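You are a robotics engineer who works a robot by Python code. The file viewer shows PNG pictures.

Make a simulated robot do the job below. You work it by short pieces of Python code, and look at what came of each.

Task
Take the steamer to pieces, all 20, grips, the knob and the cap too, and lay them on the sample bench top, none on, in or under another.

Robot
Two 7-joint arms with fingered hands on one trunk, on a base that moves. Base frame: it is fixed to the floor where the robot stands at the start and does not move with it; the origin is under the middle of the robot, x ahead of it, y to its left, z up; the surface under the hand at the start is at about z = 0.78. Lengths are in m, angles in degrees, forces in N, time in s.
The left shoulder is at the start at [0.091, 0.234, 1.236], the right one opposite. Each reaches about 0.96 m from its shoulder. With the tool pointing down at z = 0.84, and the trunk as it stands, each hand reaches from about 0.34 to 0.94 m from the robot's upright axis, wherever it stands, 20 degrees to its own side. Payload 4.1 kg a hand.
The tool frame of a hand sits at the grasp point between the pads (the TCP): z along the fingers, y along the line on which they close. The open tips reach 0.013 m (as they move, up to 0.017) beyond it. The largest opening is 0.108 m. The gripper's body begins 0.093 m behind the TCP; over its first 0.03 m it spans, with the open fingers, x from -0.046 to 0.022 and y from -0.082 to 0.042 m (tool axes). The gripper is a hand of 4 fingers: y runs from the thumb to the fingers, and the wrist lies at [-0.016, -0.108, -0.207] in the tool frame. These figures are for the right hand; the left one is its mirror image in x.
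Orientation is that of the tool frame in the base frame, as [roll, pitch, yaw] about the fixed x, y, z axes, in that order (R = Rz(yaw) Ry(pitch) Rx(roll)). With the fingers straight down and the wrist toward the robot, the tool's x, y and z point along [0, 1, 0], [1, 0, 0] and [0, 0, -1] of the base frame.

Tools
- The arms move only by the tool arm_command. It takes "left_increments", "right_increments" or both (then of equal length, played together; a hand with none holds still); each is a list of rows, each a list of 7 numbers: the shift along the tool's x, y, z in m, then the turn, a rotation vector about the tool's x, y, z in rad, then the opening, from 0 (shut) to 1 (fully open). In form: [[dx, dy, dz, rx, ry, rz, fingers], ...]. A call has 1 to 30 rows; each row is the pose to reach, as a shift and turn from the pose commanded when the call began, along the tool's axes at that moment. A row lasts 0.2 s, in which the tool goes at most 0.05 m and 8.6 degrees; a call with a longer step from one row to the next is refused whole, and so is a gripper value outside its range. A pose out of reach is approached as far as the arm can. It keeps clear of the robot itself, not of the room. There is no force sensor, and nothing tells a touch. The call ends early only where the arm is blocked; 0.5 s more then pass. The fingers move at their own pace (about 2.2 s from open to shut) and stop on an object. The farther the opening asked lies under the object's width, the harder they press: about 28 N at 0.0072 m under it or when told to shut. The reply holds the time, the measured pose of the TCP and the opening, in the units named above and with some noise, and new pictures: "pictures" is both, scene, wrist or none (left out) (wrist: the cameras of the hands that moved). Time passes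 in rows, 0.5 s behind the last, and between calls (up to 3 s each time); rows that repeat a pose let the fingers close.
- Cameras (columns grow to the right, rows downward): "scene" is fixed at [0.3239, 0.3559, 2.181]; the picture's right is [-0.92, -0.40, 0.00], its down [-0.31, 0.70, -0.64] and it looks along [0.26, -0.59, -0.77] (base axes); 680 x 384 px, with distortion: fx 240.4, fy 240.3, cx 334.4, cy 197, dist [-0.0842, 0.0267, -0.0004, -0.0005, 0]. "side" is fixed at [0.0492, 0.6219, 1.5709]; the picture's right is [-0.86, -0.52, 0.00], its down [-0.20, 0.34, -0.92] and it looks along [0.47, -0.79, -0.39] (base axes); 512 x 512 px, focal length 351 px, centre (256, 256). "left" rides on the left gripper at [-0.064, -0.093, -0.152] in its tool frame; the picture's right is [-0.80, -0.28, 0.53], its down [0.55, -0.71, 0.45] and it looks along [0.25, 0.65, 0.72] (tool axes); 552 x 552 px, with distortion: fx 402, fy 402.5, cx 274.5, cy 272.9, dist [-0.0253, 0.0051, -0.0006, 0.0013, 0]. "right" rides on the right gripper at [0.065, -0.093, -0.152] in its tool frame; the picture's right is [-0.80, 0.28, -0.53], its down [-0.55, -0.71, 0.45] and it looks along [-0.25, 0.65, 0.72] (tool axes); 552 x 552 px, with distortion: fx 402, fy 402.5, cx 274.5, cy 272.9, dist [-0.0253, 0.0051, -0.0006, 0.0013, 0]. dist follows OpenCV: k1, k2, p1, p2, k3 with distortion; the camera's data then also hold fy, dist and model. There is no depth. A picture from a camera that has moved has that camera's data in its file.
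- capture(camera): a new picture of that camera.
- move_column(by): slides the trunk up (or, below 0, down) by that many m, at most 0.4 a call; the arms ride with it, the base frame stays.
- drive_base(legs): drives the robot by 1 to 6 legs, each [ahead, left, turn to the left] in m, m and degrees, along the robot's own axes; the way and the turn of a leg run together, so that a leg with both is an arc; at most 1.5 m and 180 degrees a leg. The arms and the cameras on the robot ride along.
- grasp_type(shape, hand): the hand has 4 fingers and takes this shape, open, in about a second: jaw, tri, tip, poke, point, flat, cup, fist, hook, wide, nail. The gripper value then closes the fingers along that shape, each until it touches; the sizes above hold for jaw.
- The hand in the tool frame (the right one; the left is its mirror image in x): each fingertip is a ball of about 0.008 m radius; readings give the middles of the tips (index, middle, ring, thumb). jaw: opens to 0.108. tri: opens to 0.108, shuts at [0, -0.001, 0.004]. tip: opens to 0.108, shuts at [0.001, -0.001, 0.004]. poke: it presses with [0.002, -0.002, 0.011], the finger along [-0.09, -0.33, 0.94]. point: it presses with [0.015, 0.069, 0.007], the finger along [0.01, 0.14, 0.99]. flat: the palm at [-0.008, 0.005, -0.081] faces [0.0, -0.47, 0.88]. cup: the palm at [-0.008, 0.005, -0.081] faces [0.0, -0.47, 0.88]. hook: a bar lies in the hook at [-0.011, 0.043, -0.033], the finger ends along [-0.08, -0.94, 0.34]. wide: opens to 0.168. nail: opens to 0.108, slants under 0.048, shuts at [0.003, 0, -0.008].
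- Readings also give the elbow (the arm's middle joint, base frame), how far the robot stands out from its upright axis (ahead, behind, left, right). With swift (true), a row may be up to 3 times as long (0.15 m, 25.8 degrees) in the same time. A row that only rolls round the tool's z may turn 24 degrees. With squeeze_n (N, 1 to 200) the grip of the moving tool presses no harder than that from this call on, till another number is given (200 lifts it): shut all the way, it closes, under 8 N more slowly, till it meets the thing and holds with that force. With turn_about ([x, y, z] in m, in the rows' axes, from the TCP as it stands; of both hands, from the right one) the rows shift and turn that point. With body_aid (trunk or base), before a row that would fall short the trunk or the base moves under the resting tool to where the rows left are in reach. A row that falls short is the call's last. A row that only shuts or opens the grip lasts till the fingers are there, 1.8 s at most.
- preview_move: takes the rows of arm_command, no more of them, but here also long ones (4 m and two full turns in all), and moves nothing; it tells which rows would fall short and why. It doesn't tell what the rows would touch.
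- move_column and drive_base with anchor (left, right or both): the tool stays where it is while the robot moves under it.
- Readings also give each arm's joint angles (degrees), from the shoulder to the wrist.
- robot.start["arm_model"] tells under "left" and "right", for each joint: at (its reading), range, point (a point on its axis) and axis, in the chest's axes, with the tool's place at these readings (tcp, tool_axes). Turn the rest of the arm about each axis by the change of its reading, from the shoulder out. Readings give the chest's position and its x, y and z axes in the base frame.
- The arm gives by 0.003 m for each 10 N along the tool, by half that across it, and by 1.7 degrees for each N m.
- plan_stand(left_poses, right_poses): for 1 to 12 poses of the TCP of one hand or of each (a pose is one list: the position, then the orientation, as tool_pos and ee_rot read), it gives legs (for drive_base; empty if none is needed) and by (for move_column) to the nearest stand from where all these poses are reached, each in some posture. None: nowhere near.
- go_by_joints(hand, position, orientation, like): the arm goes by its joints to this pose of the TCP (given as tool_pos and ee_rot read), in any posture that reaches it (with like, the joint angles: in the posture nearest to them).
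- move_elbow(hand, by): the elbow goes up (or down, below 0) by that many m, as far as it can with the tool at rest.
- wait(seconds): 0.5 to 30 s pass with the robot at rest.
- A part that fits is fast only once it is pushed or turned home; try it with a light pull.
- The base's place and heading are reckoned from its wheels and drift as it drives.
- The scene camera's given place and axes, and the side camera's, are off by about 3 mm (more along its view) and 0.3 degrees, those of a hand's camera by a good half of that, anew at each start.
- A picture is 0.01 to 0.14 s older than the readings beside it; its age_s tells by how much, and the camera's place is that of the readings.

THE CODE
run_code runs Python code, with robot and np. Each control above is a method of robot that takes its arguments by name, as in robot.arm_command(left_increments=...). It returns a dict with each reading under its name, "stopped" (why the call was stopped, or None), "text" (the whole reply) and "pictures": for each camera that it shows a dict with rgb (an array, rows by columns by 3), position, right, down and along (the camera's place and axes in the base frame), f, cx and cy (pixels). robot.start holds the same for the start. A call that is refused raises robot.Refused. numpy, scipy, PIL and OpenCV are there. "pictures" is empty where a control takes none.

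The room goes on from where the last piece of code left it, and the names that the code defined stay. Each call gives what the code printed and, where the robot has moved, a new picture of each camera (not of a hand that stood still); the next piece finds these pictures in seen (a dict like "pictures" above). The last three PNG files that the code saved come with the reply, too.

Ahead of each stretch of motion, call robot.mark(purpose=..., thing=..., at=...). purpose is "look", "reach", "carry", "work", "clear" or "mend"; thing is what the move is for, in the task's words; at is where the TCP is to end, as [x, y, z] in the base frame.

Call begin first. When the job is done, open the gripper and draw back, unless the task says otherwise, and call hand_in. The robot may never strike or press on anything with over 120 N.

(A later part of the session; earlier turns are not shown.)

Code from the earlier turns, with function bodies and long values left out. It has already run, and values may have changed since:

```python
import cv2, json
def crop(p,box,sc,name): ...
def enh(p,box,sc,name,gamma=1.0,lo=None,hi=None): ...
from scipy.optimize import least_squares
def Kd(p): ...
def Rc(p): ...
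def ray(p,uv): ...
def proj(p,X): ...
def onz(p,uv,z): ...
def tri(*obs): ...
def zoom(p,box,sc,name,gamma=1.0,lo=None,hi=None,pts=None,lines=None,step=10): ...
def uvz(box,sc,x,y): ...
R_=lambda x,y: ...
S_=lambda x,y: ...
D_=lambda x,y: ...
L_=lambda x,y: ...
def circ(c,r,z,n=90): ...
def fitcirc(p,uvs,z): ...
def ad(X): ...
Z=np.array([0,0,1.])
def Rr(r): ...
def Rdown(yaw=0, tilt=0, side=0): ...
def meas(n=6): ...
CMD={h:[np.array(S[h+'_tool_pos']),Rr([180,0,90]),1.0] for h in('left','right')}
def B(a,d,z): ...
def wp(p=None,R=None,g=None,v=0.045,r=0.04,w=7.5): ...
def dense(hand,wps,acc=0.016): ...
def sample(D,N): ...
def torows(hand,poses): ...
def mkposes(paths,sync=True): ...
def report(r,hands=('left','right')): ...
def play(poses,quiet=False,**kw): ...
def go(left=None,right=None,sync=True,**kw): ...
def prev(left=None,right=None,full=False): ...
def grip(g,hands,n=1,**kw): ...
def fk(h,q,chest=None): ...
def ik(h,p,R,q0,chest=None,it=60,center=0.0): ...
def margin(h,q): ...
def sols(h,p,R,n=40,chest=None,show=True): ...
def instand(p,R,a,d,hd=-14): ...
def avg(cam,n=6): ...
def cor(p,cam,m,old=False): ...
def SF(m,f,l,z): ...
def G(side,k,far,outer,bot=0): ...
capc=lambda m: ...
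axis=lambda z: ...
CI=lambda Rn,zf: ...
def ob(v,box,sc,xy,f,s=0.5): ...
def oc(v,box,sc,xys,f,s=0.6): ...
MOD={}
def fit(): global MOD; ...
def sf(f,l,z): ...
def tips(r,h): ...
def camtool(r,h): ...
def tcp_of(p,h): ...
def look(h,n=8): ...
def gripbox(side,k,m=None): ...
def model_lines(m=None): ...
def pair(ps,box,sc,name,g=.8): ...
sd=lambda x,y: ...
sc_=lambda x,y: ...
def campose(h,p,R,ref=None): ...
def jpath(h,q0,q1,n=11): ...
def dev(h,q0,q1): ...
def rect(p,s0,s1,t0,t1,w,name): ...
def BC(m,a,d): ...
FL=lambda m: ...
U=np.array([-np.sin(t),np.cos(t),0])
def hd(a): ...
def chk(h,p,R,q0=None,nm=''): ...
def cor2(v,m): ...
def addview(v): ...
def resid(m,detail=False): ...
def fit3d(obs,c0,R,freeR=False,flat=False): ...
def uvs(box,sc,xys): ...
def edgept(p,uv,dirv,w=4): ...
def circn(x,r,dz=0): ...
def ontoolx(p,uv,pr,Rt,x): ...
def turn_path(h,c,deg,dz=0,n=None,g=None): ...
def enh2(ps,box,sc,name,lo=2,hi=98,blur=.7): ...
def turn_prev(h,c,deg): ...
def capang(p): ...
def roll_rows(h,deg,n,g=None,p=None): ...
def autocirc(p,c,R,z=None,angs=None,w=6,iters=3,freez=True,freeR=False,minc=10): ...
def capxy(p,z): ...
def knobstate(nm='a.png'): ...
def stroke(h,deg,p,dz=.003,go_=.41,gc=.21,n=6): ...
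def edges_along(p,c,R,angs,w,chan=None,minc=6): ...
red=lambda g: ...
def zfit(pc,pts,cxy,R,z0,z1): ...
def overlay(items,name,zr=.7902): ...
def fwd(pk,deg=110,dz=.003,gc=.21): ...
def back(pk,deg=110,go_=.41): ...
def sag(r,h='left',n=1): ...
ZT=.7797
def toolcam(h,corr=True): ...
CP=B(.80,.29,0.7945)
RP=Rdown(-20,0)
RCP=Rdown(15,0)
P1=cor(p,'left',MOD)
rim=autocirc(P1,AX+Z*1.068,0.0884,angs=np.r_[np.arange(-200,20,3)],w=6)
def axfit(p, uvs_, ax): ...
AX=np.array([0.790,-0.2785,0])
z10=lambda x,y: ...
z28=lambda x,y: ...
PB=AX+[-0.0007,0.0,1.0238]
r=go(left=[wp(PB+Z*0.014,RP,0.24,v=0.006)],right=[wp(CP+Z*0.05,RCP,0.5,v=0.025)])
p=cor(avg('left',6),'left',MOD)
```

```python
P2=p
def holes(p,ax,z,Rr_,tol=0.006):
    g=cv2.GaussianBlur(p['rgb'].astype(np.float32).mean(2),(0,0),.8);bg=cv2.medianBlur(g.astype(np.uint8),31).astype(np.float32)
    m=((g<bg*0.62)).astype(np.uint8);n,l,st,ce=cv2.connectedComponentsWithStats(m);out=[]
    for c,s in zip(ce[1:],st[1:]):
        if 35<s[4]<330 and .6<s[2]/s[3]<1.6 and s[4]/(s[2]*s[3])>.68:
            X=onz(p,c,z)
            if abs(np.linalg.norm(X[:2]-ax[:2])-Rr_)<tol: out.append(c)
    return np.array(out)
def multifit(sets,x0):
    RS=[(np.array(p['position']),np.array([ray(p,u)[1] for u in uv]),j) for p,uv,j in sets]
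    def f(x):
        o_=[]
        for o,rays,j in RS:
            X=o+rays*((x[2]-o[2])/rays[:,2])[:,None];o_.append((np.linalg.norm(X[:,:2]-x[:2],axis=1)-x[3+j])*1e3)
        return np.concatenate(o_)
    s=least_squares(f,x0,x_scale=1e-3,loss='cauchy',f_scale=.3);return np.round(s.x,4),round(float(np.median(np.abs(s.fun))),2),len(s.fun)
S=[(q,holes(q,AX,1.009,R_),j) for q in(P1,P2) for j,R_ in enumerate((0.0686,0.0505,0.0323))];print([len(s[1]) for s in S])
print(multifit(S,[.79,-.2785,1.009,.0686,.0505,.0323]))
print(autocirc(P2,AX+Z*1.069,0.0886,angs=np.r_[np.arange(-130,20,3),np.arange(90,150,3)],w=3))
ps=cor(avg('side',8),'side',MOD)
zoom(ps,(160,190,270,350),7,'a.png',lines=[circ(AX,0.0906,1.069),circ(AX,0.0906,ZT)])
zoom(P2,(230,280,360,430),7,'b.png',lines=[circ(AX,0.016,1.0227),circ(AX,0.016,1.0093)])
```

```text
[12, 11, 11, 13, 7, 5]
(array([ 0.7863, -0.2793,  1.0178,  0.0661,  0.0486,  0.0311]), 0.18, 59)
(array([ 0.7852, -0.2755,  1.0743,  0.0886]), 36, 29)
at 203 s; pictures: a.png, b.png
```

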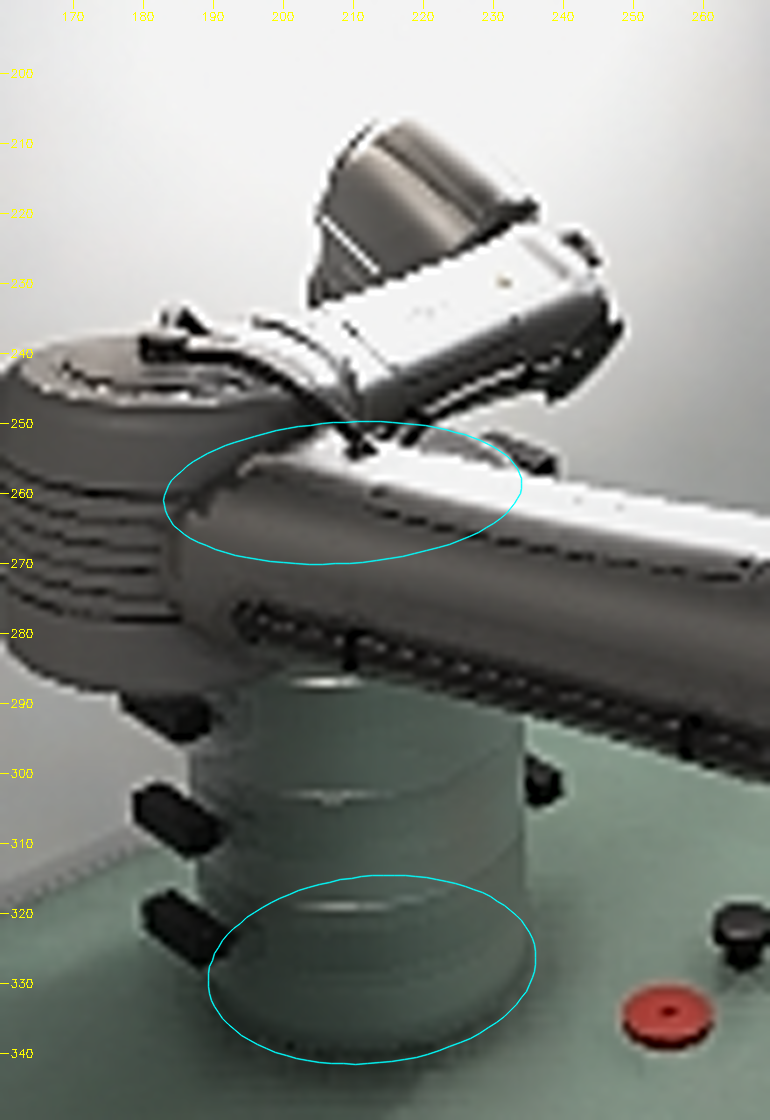

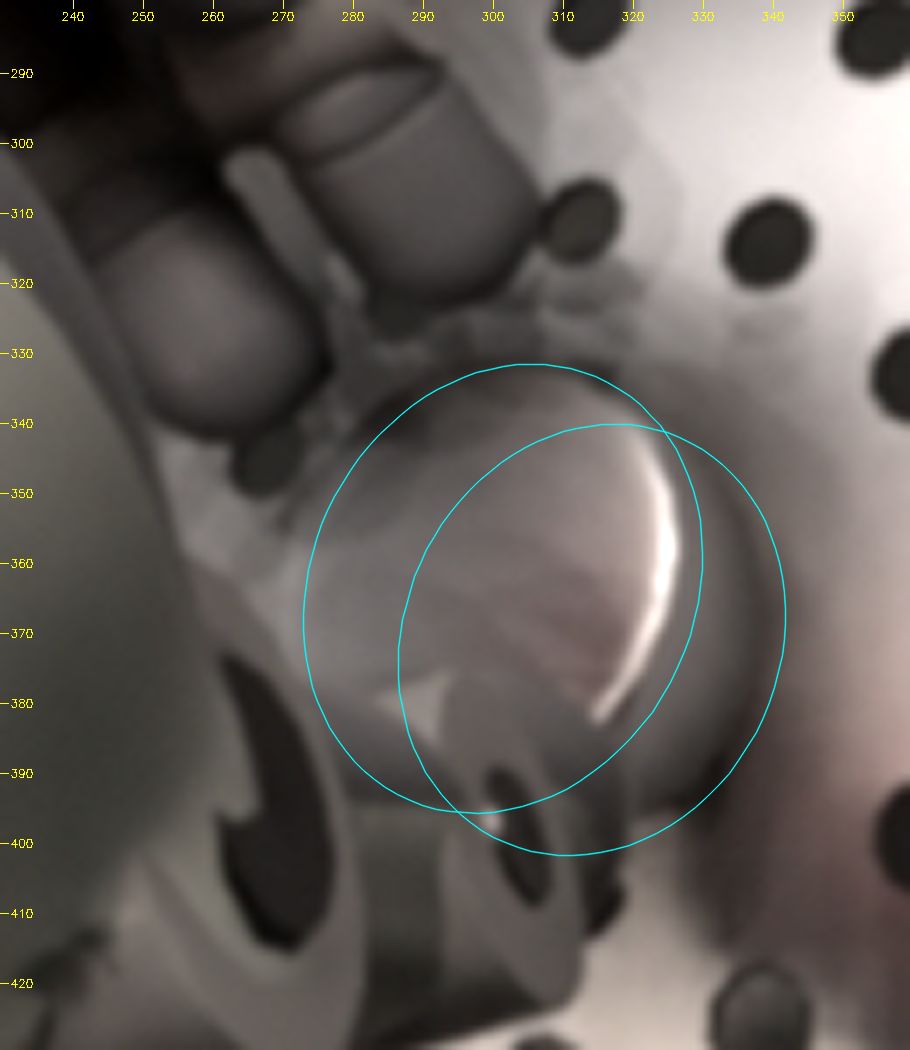

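```python
def fixfit(p,z,ax):
    S=[(holes(p,ax,z,R_),R_) for R_ in (0.0686,0.0505,0.0323)];X=[(np.array([onz(p,u,z)[:2] for u in uv]),R_) for uv,R_ in S if len(uv)]
    f=lambda x:np.concatenate([(np.linalg.norm(q-x[:2],axis=1)-R_*x[2])*1e3 for q,R_ in X])
    s=least_squares(f,[*ax[:2],1],loss='cauchy',f_scale=.3,x_scale=[1e-3,1e-3,1e-2]);return np.round(s.x,4),round(float(np.median(np.abs(s.fun))),2),len(s.fun)
print(fixfit(P1,1.0093,AX),fixfit(P2,1.0093,AX))
robot.mark(purpose='mend',thing='top plate',at=[0.789,-0.2775,1.0203])
PB=np.array([0.7890,-0.2775,1.0203])
r=play({'left':[(PB+Z*0.0175,RP,0.40),(PB+Z*0.012,RP,0.40),(PB+Z*0.005,RP,0.40),(PB+Z*0.001,RP,0.40),(PB,RP,0.40)]})
print(tips(r,'left'),sag(r,'left'))
r=grip(0.15,'left',squeeze_n=12)
print(tips(r,'left'),sag(r,'left'))
robot.mark(purpose='carry',thing='top plate',at=[*map(float,B(.11,.47,.80))])
r=go(left=[wp(PB+Z*0.018,RP,0.15,v=0.007)])
print(tips(r,'left'),sag(r,'left'))
p=cor(avg('left',6),'left',MOD)
zoom(p,(100,100,552,552),2.2,'a.png',step=20,lines=[circ(AX,0.0886,1.069),circ(AX,0.0686,1.0094),circ(AX,0.0686,1.0234)])
```

```text
(array([ 0.79  , -0.2785,  0.9998]), 0.04, 34) (array([ 0.7917, -0.2777,  1.0071]), 0.05, 25)
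left t 204.4 pos [ 0.7894 -0.2793  1.0245] err mm [ 0.4 -1.8  4.2] deg [ 0.2 -0.2 -0.3] w 0.0436 q [83.1, 44.3, -80.9, 94.7, 55.2, -65.5, 72.2] elb [0.5585, 0.0939, 1.2466]
left tips tool [[-0.009, 0.0295, 0.0034], [0.009, 0.0294, 0.0038], [0.0265, -0.0077, -0.0604], [0.0022, -0.0294, 0.0033]]
[[ 0.814  -0.298   1.0211]
 [ 0.8201 -0.281   1.0208]
 [ 0.7912 -0.2519  1.085 ]
 [ 0.7626 -0.267   1.0212]] (np.float64(4.2), np.float64(3.6))
left t 205.1 pos [ 0.7901 -0.2775  1.0255] err mm [1.1 0.  5.2] deg [ 0.2 -0.1 -0.3] w 0.0251 q [83.2, 44.3, -80.8, 94.6, 55.5, -65.6, 72.0] elb [0.5597, 0.0924, 1.2495]
left tips tool [[-0.0091, 0.0191, 0.0056], [0.0089, 0.0199, 0.0049], [0.0265, -0.0077, -0.0604], [0.001, -0.0232, 0.004]]
[[ 0.8049 -0.2926  1.0199]
 [ 0.8119 -0.276   1.0206]
 [ 0.792  -0.2502  1.086 ]
 [ 0.7687 -0.2685  1.0215]] (np.float64(5.2), np.float64(5.0))
left t 206.2 pos [ 0.7897 -0.2775  1.0386] err mm [0.7 0.  0.3] deg [ 0.2  0.  -0.2] w 0.0236 q [84.2, 44.8, -80.0, 95.2, 56.8, -66.8, 71.5] elb [0.5581, 0.0918, 1.2589]
left tips tool [[-0.0099, 0.0186, 0.0039], [0.0109, 0.018, 0.0041], [0.0276, -0.0073, -0.0682], [0.0012, -0.0217, 0.0034]]
[[ 0.8037 -0.2932  1.0346]
 [ 0.8104 -0.2735  1.0345]
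 [ 0.7924 -0.2493  1.1069]
 [ 0.7697 -0.2689  1.0352]] (np.float64(0.3), np.float64(1.3))
at 206 s; pictures: scene, left, side, a.png
```

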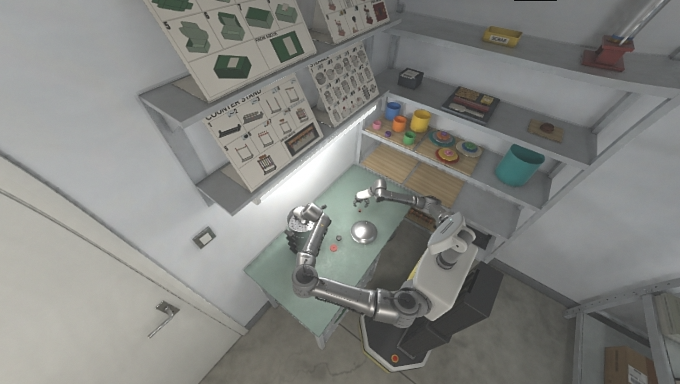

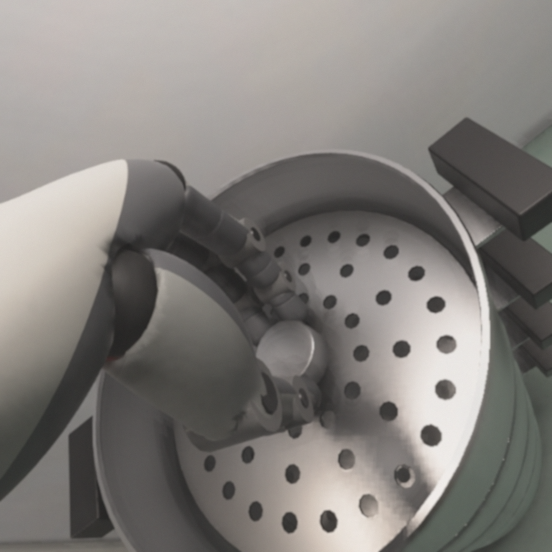

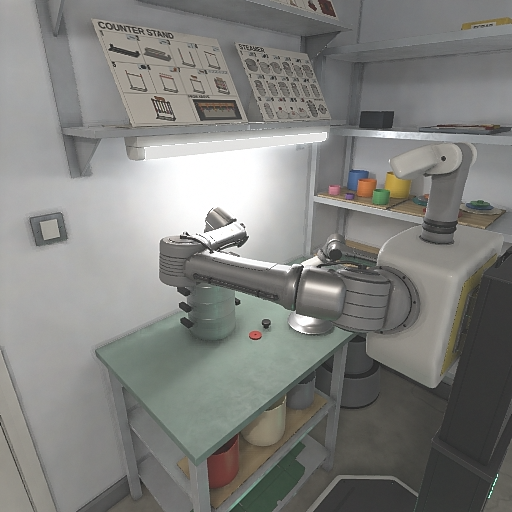

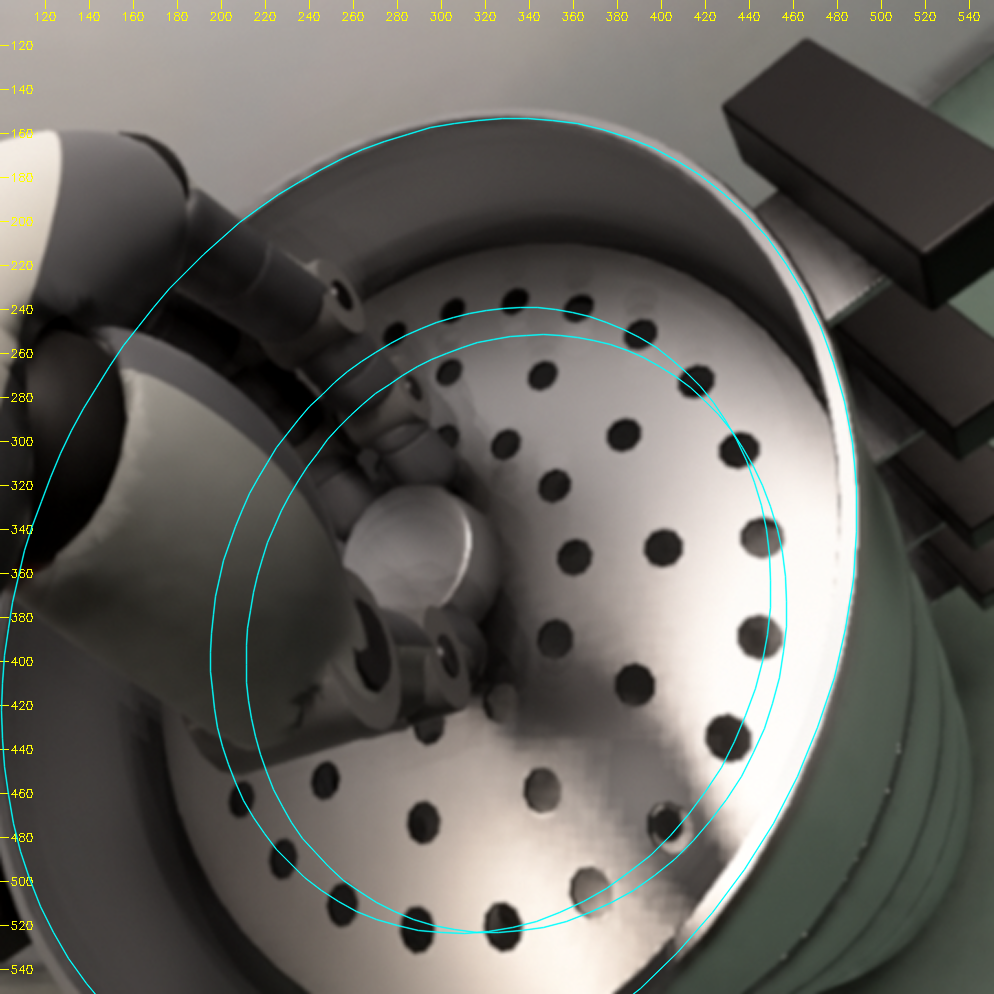

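```python
TH=MOD['th']
def GC(side,k): return sf(0,side*0.1135,1.059-k*0.0646)
for h,s in(('right',-1),('left',1)):
    for ln in(0,10,20):
        R=Rdown(TH,0,-s*ln)
        for k in(0,3): chk(h,GC(s,k),R,nm=f'lean {ln} k{k}')
        for a in((.60,.735) if s<0 else (.06,.195)):
            for dy in (0,25):
                chk(h,B(a,.33 if s<0 else .28,.795),Rdown(TH-s*dy,0,-s*ln),nm=f'    place {a} dy{dy}')
```

```text
lean 0 k0 right e 0.0 [ 78.  32. -63.  88.  48. -84.  70.] m 31 elb [0.78 0.11 1.2 ] wr [0.51 0.31 1.27]
lean 0 k3 right e 0.0 [ 54.  16. -51.  76.  21. -76.  59.] m 39 elb [0.73 0.06 1.02] wr [0.51 0.31 1.07]
    place 0.6 dy0 right e 0.0 [ 33.  25. -44.  95.  12. -76.  53.] m 39 elb [ 0.82 -0.04  0.94] wr [0.61 0.22 1.  ]
    place 0.6 dy25 right e 0.0 [ 35.  32. -44.  96.  30. -64.  29.] m 48 elb [ 0.86 -0.04  0.96] wr [0.66 0.24 1.  ]
    place 0.735 dy0 right e 0.0 [ 27.  37. -35.  97.  21. -69.  44.] m 46 elb [ 0.9  -0.08  0.96] wr [0.75 0.22 1.  ]
    place 0.735 dy25 right e 0.0 [ 29.  42. -35.  96.  42. -59.  15.] m 48 elb [ 0.92 -0.08  0.98] wr [0.79 0.24 1.  ]
lean 10 k0 right e 0.0 [ 72.  33. -56.  91.  47. -80.  71.] m 35 elb [0.8  0.1  1.16] wr [0.54 0.3  1.26]
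lean 10 k3 right e 0.0 [ 50.  18. -47.  79.  23. -70.  59.] m 41 elb [0.75 0.04 1.01] wr [0.54 0.3  1.07]
    place 0.6 dy0 right e 0.0 [ 30.  27. -39.  96.  18. -69.  53.] m 46 elb [ 0.83 -0.06  0.93] wr [0.65 0.22 1.  ]
    place 0.6 dy25 right e 0.0 [ 34.  33. -40.  94.  41. -60.  26.] m 50 elb [ 0.86 -0.04  0.97] wr [0.69 0.25 1.  ]
    place 0.735 dy0 right e 0.0 [ 25.  37. -30.  97.  29. -63.  42.] m 47 elb [ 0.9  -0.1   0.95] wr [0.79 0.22 1.  ]
    place 0.735 dy25 right e 0.0 [ 30.  43. -32.  92.  55. -57.  10.] m 52 elb [ 0.93 -0.08  0.99] wr [0.83 0.25 1.  ]
lean 20 k0 right e 0.0 [ 66.  33. -48.  93.  46. -76.  70.] m 39 elb [0.81 0.09 1.13] wr [0.58 0.3  1.25]
lean 20 k3 right e 0.0 [ 46.  19. -41.  81.  27. -64.  59.] m 42 elb [0.76 0.03 0.99] wr [0.58 0.3  1.05]
    place 0.6 dy0 right e 0.0 [ 27.  27. -34.  97.  25. -63.  51.] m 47 elb [ 0.84 -0.08  0.93] wr [0.68 0.22 0.98]
    place 0.6 dy25 right e 0.0 [ 33.  33. -36.  91.  53. -57.  21.] m 53 elb [ 0.87 -0.04  0.97] wr [0.72 0.27 0.98]
    place 0.735 dy0 right e 0.0 [ 23.  37. -25.  96.  39. -58.  38.] m 48 elb [ 0.91 -0.11  0.95] wr [0.82 0.22 0.98]
    place 0.735 dy25 right e 0.0 [ 30.  42. -28.  86.  68. -57.   4.] m 58 elb [ 0.93 -0.07  0.99] wr [0.86 0.27 0.98]
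lean 0 k0 left e 0.0 [ 81.  56. -76.  98.  59. -67.  67.] m 46 elb [0.01 0.06 1.26] wr [0.25 0.31 1.27]
lean 0 k3 left e 0.0 [ 61.  46. -75.  89.  39. -57.  70.] m 55 elb [0.02 0.06 1.13] wr [0.25 0.31 1.07]
    place 0.06 dy0 left e 0.0 [ 39.  72. -72. 104.  28. -39.  72.] m 40 elb [-0.12 -0.1   1.14] wr [0.04 0.17 1.  ]
    place 0.06 dy25 left e 0.0 [ 46.  75. -79. 101.  52. -22.  34.] m 43 elb [-0.12 -0.09  1.17] wr [-0.    0.19  1.  ]
    place 0.195 dy0 left e 0.0 [ 43.  60. -74. 109.  22. -57.  80.] m 35 elb [-0.07 -0.05  1.09] wr [0.18 0.17 1.  ]
    place 0.195 dy25 left e 0.0 [ 46.  64. -76. 107.  34. -37.  52.] m 37 elb [-0.08 -0.05  1.12] wr [0.13 0.19 1.  ]
lean 10 k0 left e 0.0 [ 76.  58. -71.  98.  63. -60.  67.] m 46 elb [-0.01  0.05  1.25] wr [0.21 0.31 1.26]
lean 10 k3 left e 0.0 [ 58.  49. -71.  89.  43. -49.  69.] m 55 elb [0.01 0.04 1.12] wr [0.21 0.31 1.07]
    place 0.06 dy0 left e 0.0 [ 38.  74. -72. 101.  35. -28.  70.] m 43 elb [-0.12 -0.11  1.14] wr [0.01 0.17 1.  ]
    place 0.06 dy25 left e 0.0 [ 49.  74. -78.  96.  87. -21.   7.] m 48 elb [-0.11 -0.08  1.18] wr [-0.03  0.21  1.  ]
    place 0.195 dy0 left e 0.0 [ 40.  62. -70. 108.  25. -46.  81.] m 36 elb [-0.08 -0.07  1.09] wr [0.14 0.17 1.  ]
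    place 0.195 dy25 left e 0.0 [ 47.  65. -77. 104.  49. -28.  45.] m 40 elb [-0.09 -0.05  1.13] wr [0.1  0.21 1.  ]
lean 20 k0 left e 0.0 [ 72.  61. -67.  98.  67. -53.  66.] m 46 elb [-0.03  0.04  1.23] wr [0.18 0.31 1.25]
lean 20 k3 left e 0.0 [ 56.  51. -69.  88.  49. -40.  68.] m 56 elb [-0.01  0.03  1.12] wr [0.18 0.31 1.05]
    place 0.06 dy0 left e 0.0 [ 39.  75. -74.  98.  47. -16.  66.] m 46 elb [-0.13 -0.11  1.15] wr [-0.03  0.17  0.98]
    place 0.06 dy25 left e 0.0 [ 35.  68. -52.  87. 103. -38. -12.] m 57 elb [-0.11 -0.09  1.12] wr [-0.06  0.22  0.98]
    place 0.195 dy0 left e 0.0 [ 36.  64. -68. 106.  29. -34.  81.] m 38 elb [-0.09 -0.08  1.09] wr [0.11 0.17 0.98]
    place 0.195 dy25 left e 0.0 [ 50.  66. -79. 101.  75. -21.  28.] m 43 elb [-0.08 -0.04  1.15] wr [0.07 0.22 0.98]
at 206 s; pictures: none, as the robot has not moved
```

```python
PP1=B(.11,.47,ZT+0.016)
robot.mark(purpose='carry',thing='top plate',at=[*map(float,PP1)])
RGR=Rdown(TH,0,8); RGL=Rdown(TH,0,-8); RP1=Rdown(-12,0)
g0=GC(-1,0)
r=go(left=[wp(np.r_[PB[:2],1.135],RP,0.15,v=0.025,r=0.03),wp(np.r_[PP1[:2],1.115],RP1,0.15,v=0.04,r=0.05),wp(PP1+Z*0.05,RP1,0.15,v=0.04),wp(PP1+Z*0.012,RP1,0.15,v=0.015)],
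     right=[wp(np.r_[(CP*.5+g0*.5)[:2],1.02],Rdown(0,0,4),0.65,r=0.1),wp(g0+Z*0.075-U*0.03,RGR,0.70,r=0.04),wp(g0+Z*0.03,RGR,0.70,v=0.02)])
print(tips(r,'left'),sag(r,'left'))
p=cor(look('right',8),'right',MOD);PR=p
zoom(p,(0,150,420,552),2.4,'a.png',step=20,lines=[circ(AX,0.0886,1.069)]+gripbox(-1,0))
```

```text
left t 211.8 pos [ 0.9096 -0.0335  0.8087] err mm [ 0.5 -1.   1. ] deg [0.3 0.1 0. ] w 0.0228 q [60.5, 48.8, -80.0, 67.1, 50.8, -38.2, 55.4] elb [0.5233, 0.171, 1.1262]
right t 211.8 pos [ 0.761  -0.3881  1.0892] err mm [ 1.2 -0.7  0.2] deg [-0.3 -0.   0.2] w 0.0747 q [66.2, 20.6, -35.5, 88.4, 33.8, -95.1, 56.1] elb [0.3938, -0.5469, 1.1093]
left tips tool [[-0.0093, 0.0178, 0.0052], [0.0089, 0.018, 0.0043], [0.0271, -0.0043, -0.0707], [0.001, -0.0208, 0.0034]]
[[ 0.9251 -0.0463  0.8034]
 [ 0.929  -0.0285  0.8044]
 [ 0.9112 -0.0065  0.8796]
 [ 0.8895 -0.0282  0.8054]] (np.float64(1.0), np.float64(0.5))
right tcp [ 0.7617 -0.3877  1.0892] err mm [ 1.8 -0.3  0.2] deg [-0.22 -0.05  0.35]
at 212 s; pictures: scene, right, left, side, a.png
```

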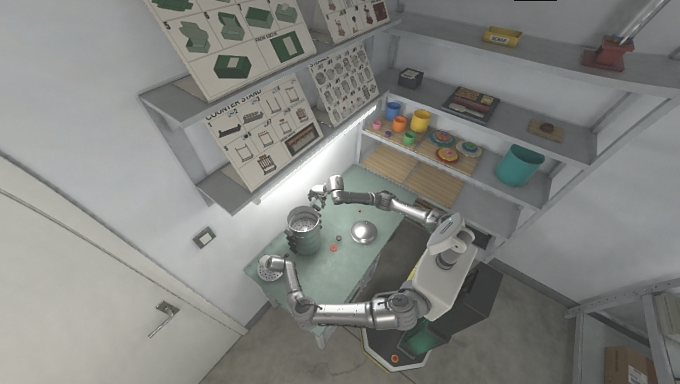

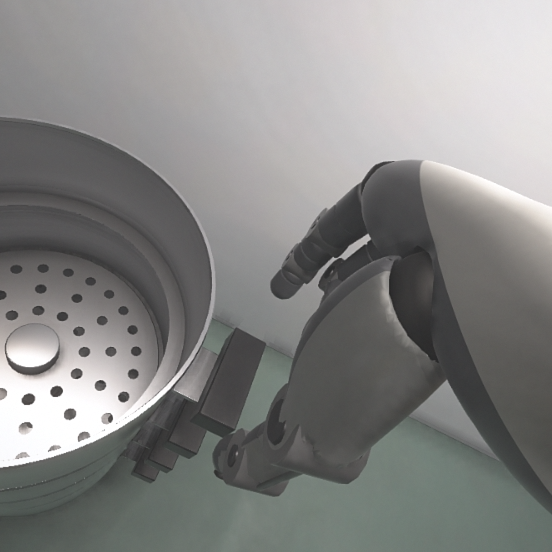

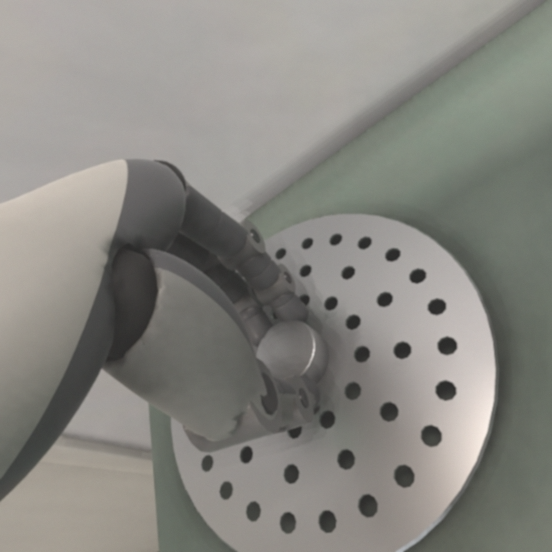

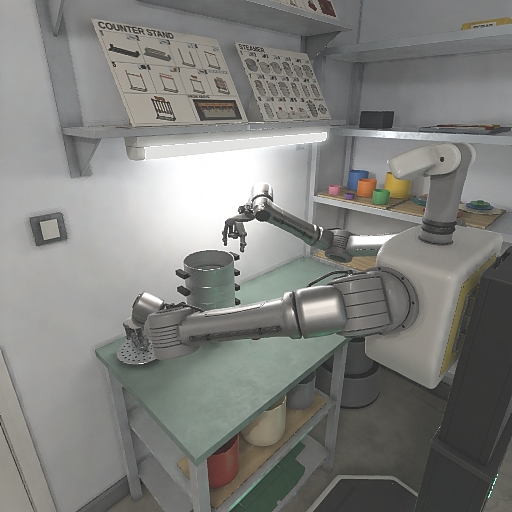

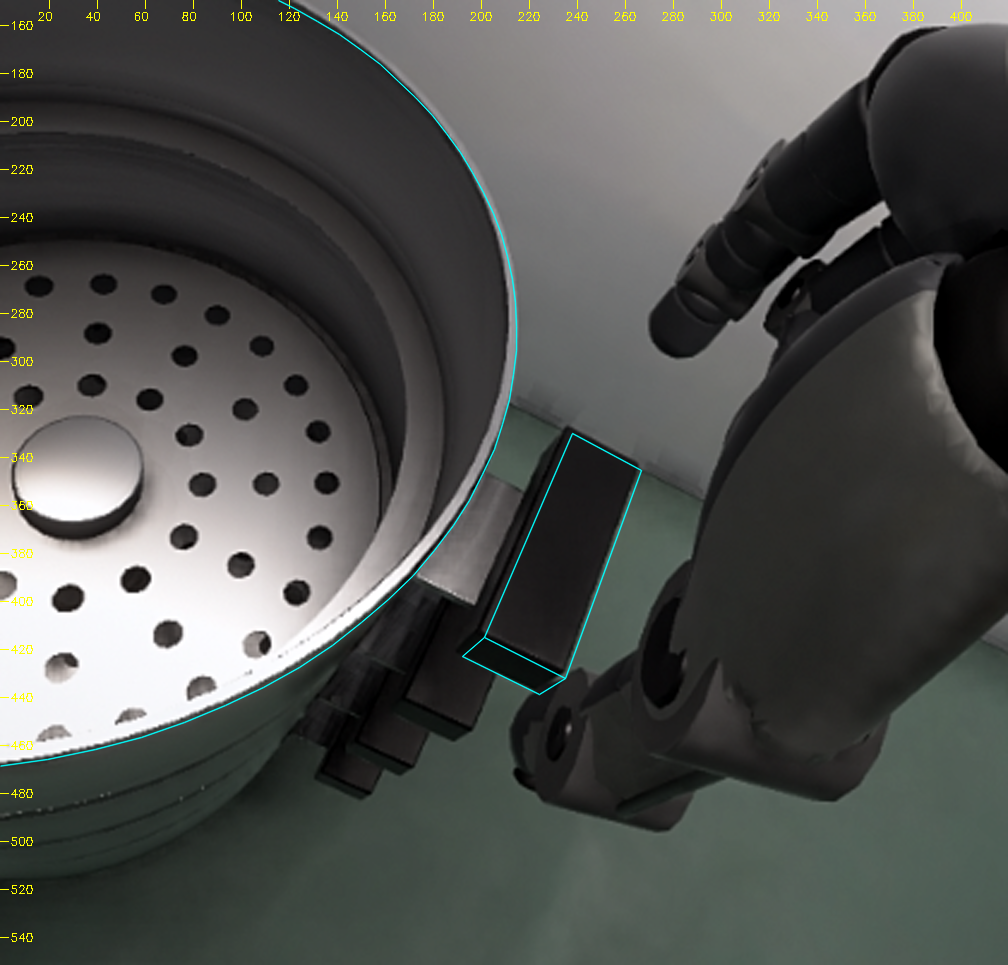

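```python
TIP=np.array([0.0,-0.0005,0.0035])
PG=GC(-1,0)-Z*0.0045-RGR.apply(TIP)+np.array([-0.0008,0.0008,0])
robot.mark(purpose='reach',thing='top right grip',at=[*map(float,PG)])
r=go(left=[wp(np.r_[PP1[:2],0.7948],RP1,0.15,v=0.005)],right=[wp(PG,RGR,0.66,v=0.012)],sync=False)
print(sag(r,'left'),sag(r,'right'))
r=play({'left':[(CMD['left'][0],RP1,0.42)],'right':[(PG,RGR,0.36)]},squeeze_n=12)
print(tips(r,'right'),sag(r,'right'))
robot.mark(purpose='work',thing='top right grip',at=[*map(float,PG+Z*0.02)])
r=go(right=[wp(PG+Z*0.007,RGR,0.36,v=0.003)],left=[wp(PP1+Z*0.05,RP1,0.6,v=0.025)])
print(tips(r,'right'),sag(r,'right'))
p=cor(avg('right',6),'right',MOD)
zoom(p,(100,200,380,480),3.5,'a.png',step=20,lines=[circ(AX,0.0886,1.069)]+gripbox(-1,0))
```

```text
left t 213.1 pos [ 0.9091 -0.032   0.7964] err mm [-0.   0.5  1.6] deg [0.2 0.1 0. ] w 0.0229 q [59.7, 47.6, -80.0, 65.2, 50.3, -37.1, 55.2] elb [0.5201, 0.1665, 1.1182]
right t 213.1 pos [ 0.7607 -0.3891  1.0582] err mm [ 1.3 -1.9  0.2] deg [-0.3 -0.   0.2] w 0.0713 q [63.2, 20.2, -36.7, 88.5, 31.8, -92.7, 56.2] elb [0.3827, -0.549, 1.0905]
(np.float64(1.6), np.float64(1.2)) (np.float64(0.2), np.float64(-0.7))
left t 215.4 pos [ 0.9094 -0.0326  0.7953] err mm [ 0.3 -0.1  0.5] deg [0.2 0.1 0. ] w 0.0412 q [59.6, 47.7, -79.9, 65.4, 50.2, -37.1, 55.3] elb [0.5217, 0.1681, 1.1185]
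right t 215.4 pos [ 0.7606 -0.3894  1.0582] err mm [ 1.2 -2.2  0.2] deg [-0.3 -0.   0.1] w 0.0467 q [63.2, 20.2, -36.8, 88.5, 31.8, -92.7, 56.3] elb [0.3833, -0.5504, 1.0896]
right tips tool [[0.0, 0.0304, 0.004], [-0.0087, -0.0022, -0.0634], [-0.0268, -0.005, -0.0705], [-0.0023, -0.032, 0.0029]]
[[ 0.7901 -0.3969  1.0543]
 [ 0.7539 -0.4053  1.1199]
 [ 0.7462 -0.4228  1.1245]
 [ 0.7292 -0.3828  1.055 ]] (np.float64(0.2), np.float64(-0.6))
left t 216.7 pos [ 0.9104 -0.0314  0.8456] err mm [ 1.3  1.1 -0.1] deg [0.2 0.2 0. ] w 0.0637 q [62.7, 51.8, -79.6, 71.5, 52.6, -41.2, 55.3] elb [0.5239, 0.1817, 1.151]
right t 216.7 pos [ 0.76   -0.3875  1.0657] err mm [ 0.6 -0.3  0.7] deg [-0.3 -0.   0.1] w 0.0467 q [63.6, 20.2, -36.5, 88.8, 32.0, -93.2, 56.4] elb [0.3841, -0.5516, 1.0949]
right tips tool [[0.0, 0.0304, 0.004], [-0.0087, -0.0022, -0.0634], [-0.0272, -0.0038, -0.0713], [-0.0023, -0.032, 0.0029]]
[[ 0.7895 -0.395   1.0618]
 [ 0.7533 -0.4034  1.1274]
 [ 0.7466 -0.4217  1.1327]
 [ 0.7286 -0.3809  1.0625]] (np.float64(0.7), np.float64(-1.2))
at 217 s; pictures: scene, right, left, side, a.png
```

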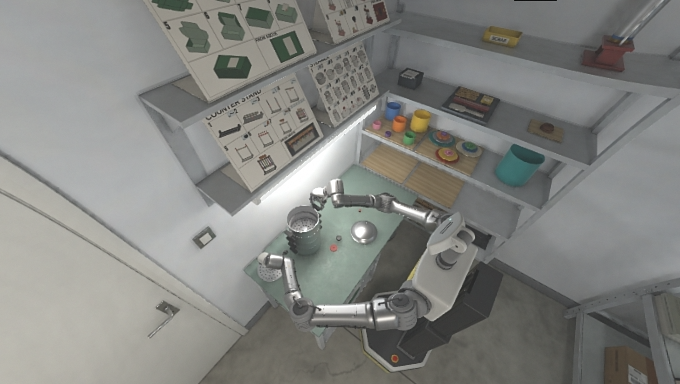

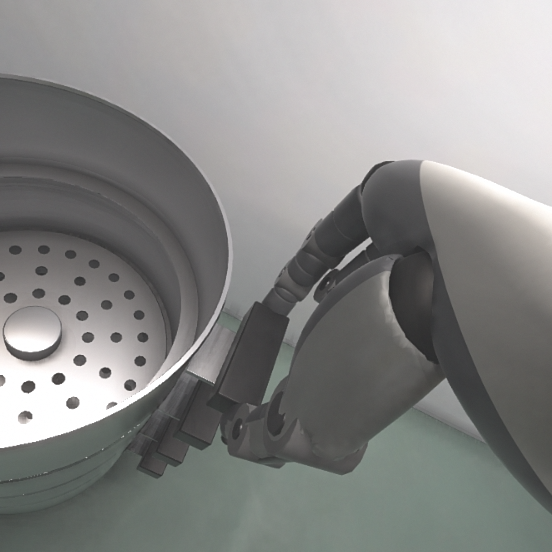

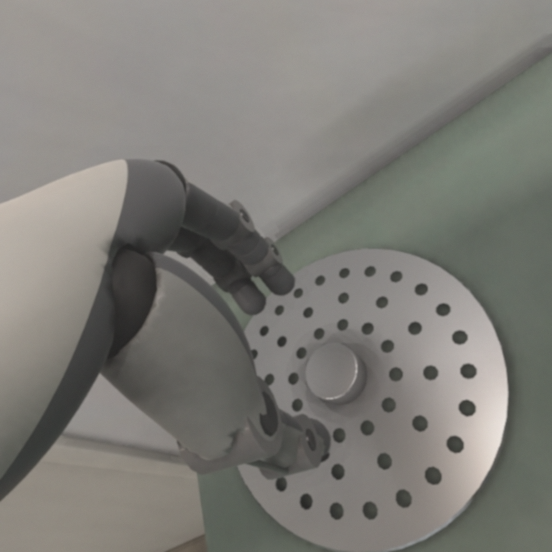

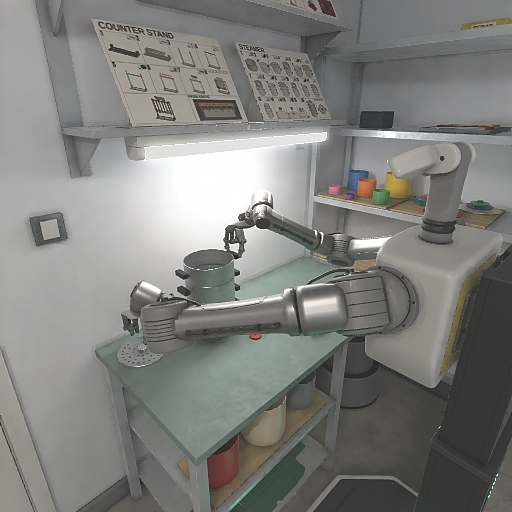

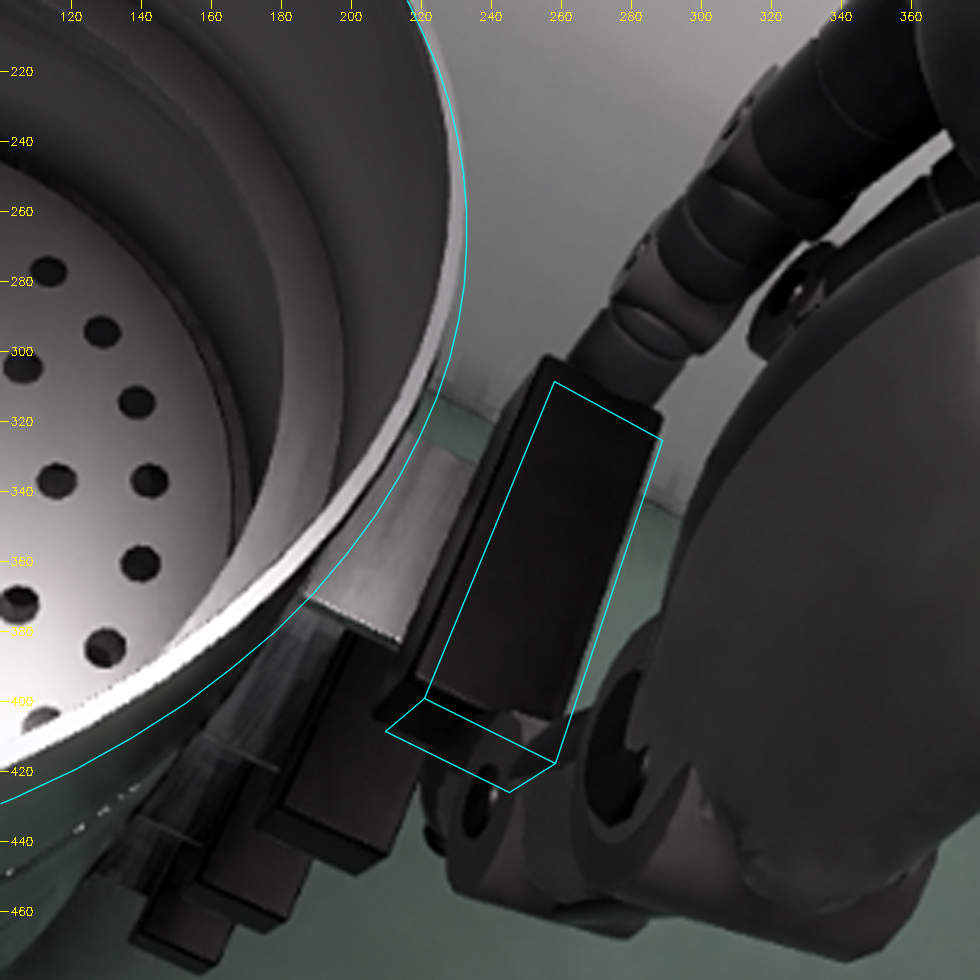

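```python
PR2=cor(avg('right',10),'right',MOD)
zoom(PR,(150,300,290,470),6,'a.png',gamma=.7,lines=[circ(AX,0.0886,1.069)])
zoom(PR2,(165,270,305,440),6,'b.png',gamma=.7,lines=[circ(AX,0.0886,1.069)])
zoom(PR2,(0,50,300,520),2.2,'c.png',gamma=.8,step=20,lines=[circ(AX,0.0886,1.069),circ(AX,0.0686,1.0094-0.0646),circ(AX,0.0906,ZT)]+gripbox(-1,1)+gripbox(-1,3))
```

```text
at 217 s; pictures: a.png, b.png, c.png
```

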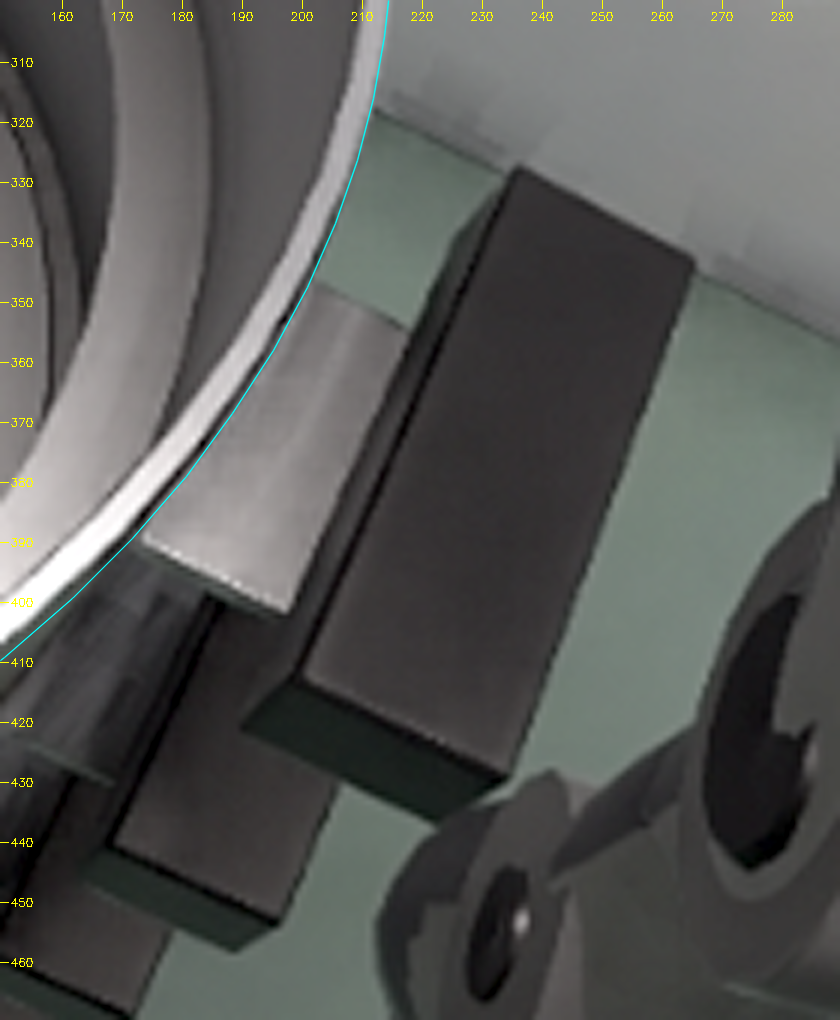

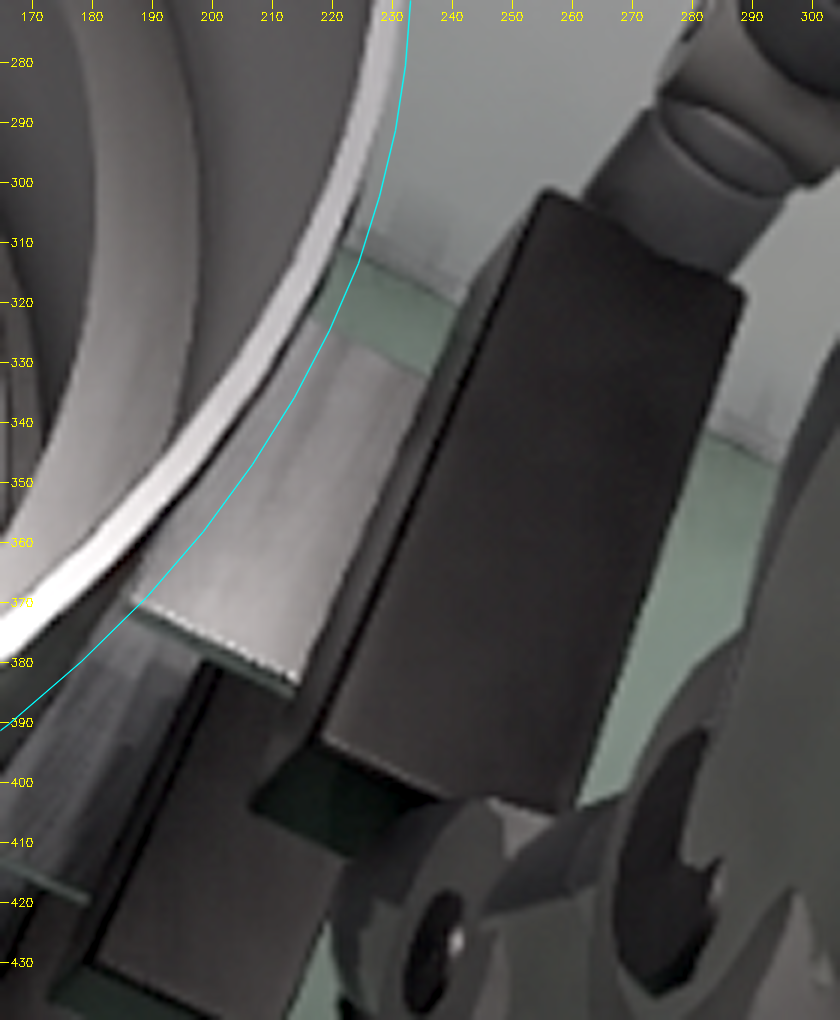

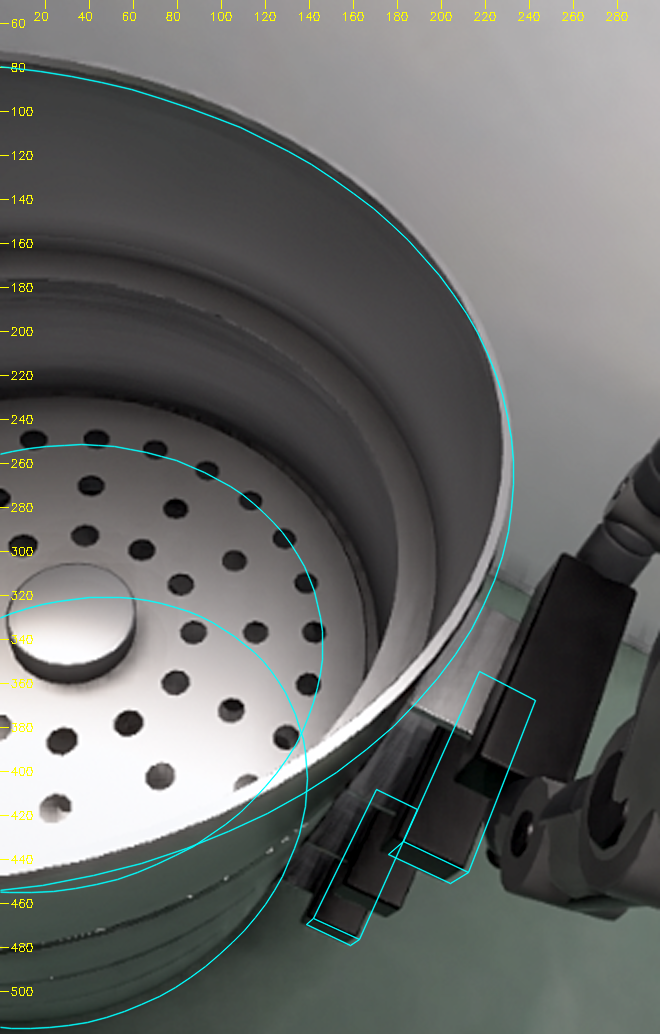

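```python
z24=lambda x,y:(0+(x+.5)/2.4-.5,150+(y+.5)/2.4-.5)
for nm,q in(('ledge in',[(60,133),(190,156),(300,212),(380,300),(406,400),(390,500)]),('ledge out',[(60,100),(200,123),(320,185),(410,290),(443,410),(430,510)])):
    print(nm,[round(float(np.linalg.norm(onz(PR,z24(*u),1.009)[:2]-AX[:2])),4) for u in q])
print(fixfit(PR,1.0093-0.0646,AX))
RHL=Rdown(TH-60,8); RHR=Rdown(TH+60,8); PTL=np.array([-0.0150,0.0670,0]); PTR=np.array([0.0150,0.0670,0])
for k in(0,1,3):
    for dz in(0,0.09):
        chk('left',sf(0,-0.078,1.015-k*.0646+dz)-RHL.apply(PTL),RHL,nm=f'k{k}');chk('right',sf(0,0.078,1.015-k*.0646+dz)-RHR.apply(PTR),RHR,nm=f'k{k}')
```

```text
ledge in [0.0797, 0.0788, 0.0785, 0.0787, 0.0774, 0.0767]
ledge out [0.0913, 0.0915, 0.0904, 0.0884, 0.0874, 0.0872]
(array([ 0.792 , -0.2759,  0.9975]), 0.07, 22)
k0 left e 0.0 [ 74.  47. -68.  90.  89. -45.  -5.] m 54 elb [0.04 0.08 1.21] wr [0.26 0.34 1.2 ]
k0 right e 0.0 [ 69.  21. -52.  79.  65. -59.   4.] m 44 elb [0.73 0.11 1.13] wr [0.49 0.34 1.2 ]
k0 left e 0.0 [ 80.  49. -63.  90.  93. -52.  -4.] m 54 elb [0.04 0.09 1.25] wr [0.26 0.34 1.29]
k0 right e 0.0 [ 77.  24. -50.  80.  71. -64.   6.] m 47 elb [0.73 0.12 1.18] wr [0.49 0.34 1.29]
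k1 left e 0.0 [ 70.  45. -71.  88.  86. -39.  -7.] m 56 elb [0.04 0.08 1.18] wr [0.26 0.34 1.13]
k1 right e 0.0 [ 65.  19. -54.  76.  63. -54.   1.] m 42 elb [0.73 0.09 1.09] wr [0.49 0.34 1.13]
k1 left e 0.0 [ 75.  48. -66.  91.  90. -47.  -5.] m 53 elb [0.04 0.08 1.22] wr [0.26 0.34 1.22]
k1 right e 0.0 [ 71.  22. -51.  80.  67. -60.   4.] m 45 elb [0.73 0.11 1.14] wr [0.49 0.34 1.22]
k3 left e 0.0 [ 62.  38. -74.  77.  86. -31. -16.] m 61 elb [0.07 0.08 1.11] wr [0.26 0.34 1.  ]
k3 right e 0.0 [ 59.  14. -59.  63.  63. -42.  -8.] m 37 elb [0.7  0.07 1.05] wr [0.49 0.34 1.  ]
k3 left e 0.0 [ 68.  43. -73.  85.  85. -36.  -9.] m 59 elb [0.05 0.08 1.16] wr [0.26 0.34 1.09]
k3 right e 0.0 [ 63.  18. -55.  73.  62. -51.  -1.] m 41 elb [0.72 0.09 1.08] wr [0.49 0.34 1.09]
at 217 s; pictures: none, as the robot has not moved
```

```python
AX=np.array([0.7905,-0.2778,0])
def S_(f,l,z): return AX+np.array([*(f*hd(TH)[:2]+l*hd(TH+90)[:2]),z])
tipL=lambda f,l,z:S_(f,l,z)-RHL.apply(PTL)
tipR=lambda f,l,z:S_(f,l,z)-RHR.apply(PTR)
robot.mark(purpose='reach',thing='top tier (hold it down)',at=[*map(float,tipL(0,-0.080,1.015))])
robot.grasp_type(shape='point',hand='left'); CMD['left'][2]=1.0
r=go(left=[wp(B(.13,.43,1.11),Rdown(TH-25,5),1.0,r=0.1),wp(tipL(0,-0.055,1.125),RHL,1.0,r=0.04),wp(tipL(0,-0.074,1.06),RHL,1.0,v=0.03,r=0.02),wp(tipL(0,-0.0795,1.027),RHL,1.0,v=0.012)])
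print(tips(r,'left'))
p=cor(avg('right',6),'right',MOD)
zoom(p,(0,100,380,520),2.4,'a.png',step=20,gamma=.8)
```

```text
left t 222.6 pos [ 0.7685 -0.2874  1.0182] err mm [ 1.3 -0.9  0.5] deg [-0.   0.1 -0.1] w 0.1038 q [77.7, 49.2, -71.7, 90.9, 92.5, -42.2, -5.1] elb [0.5484, 0.1341, 1.2312]
left tips tool [[-0.0149, 0.067, -0.0002], [0.0102, -0.0072, -0.061], [0.0265, -0.01, -0.0678], [-0.0109, 0.0337, -0.0284]]
[[ 0.7708 -0.3553  1.0277]
 [ 0.7745 -0.2697  1.0776]
 [ 0.7894 -0.262   1.0839]
 [ 0.7654 -0.3186  1.051 ]]
at 223 s; pictures: scene, left, side, a.png
```

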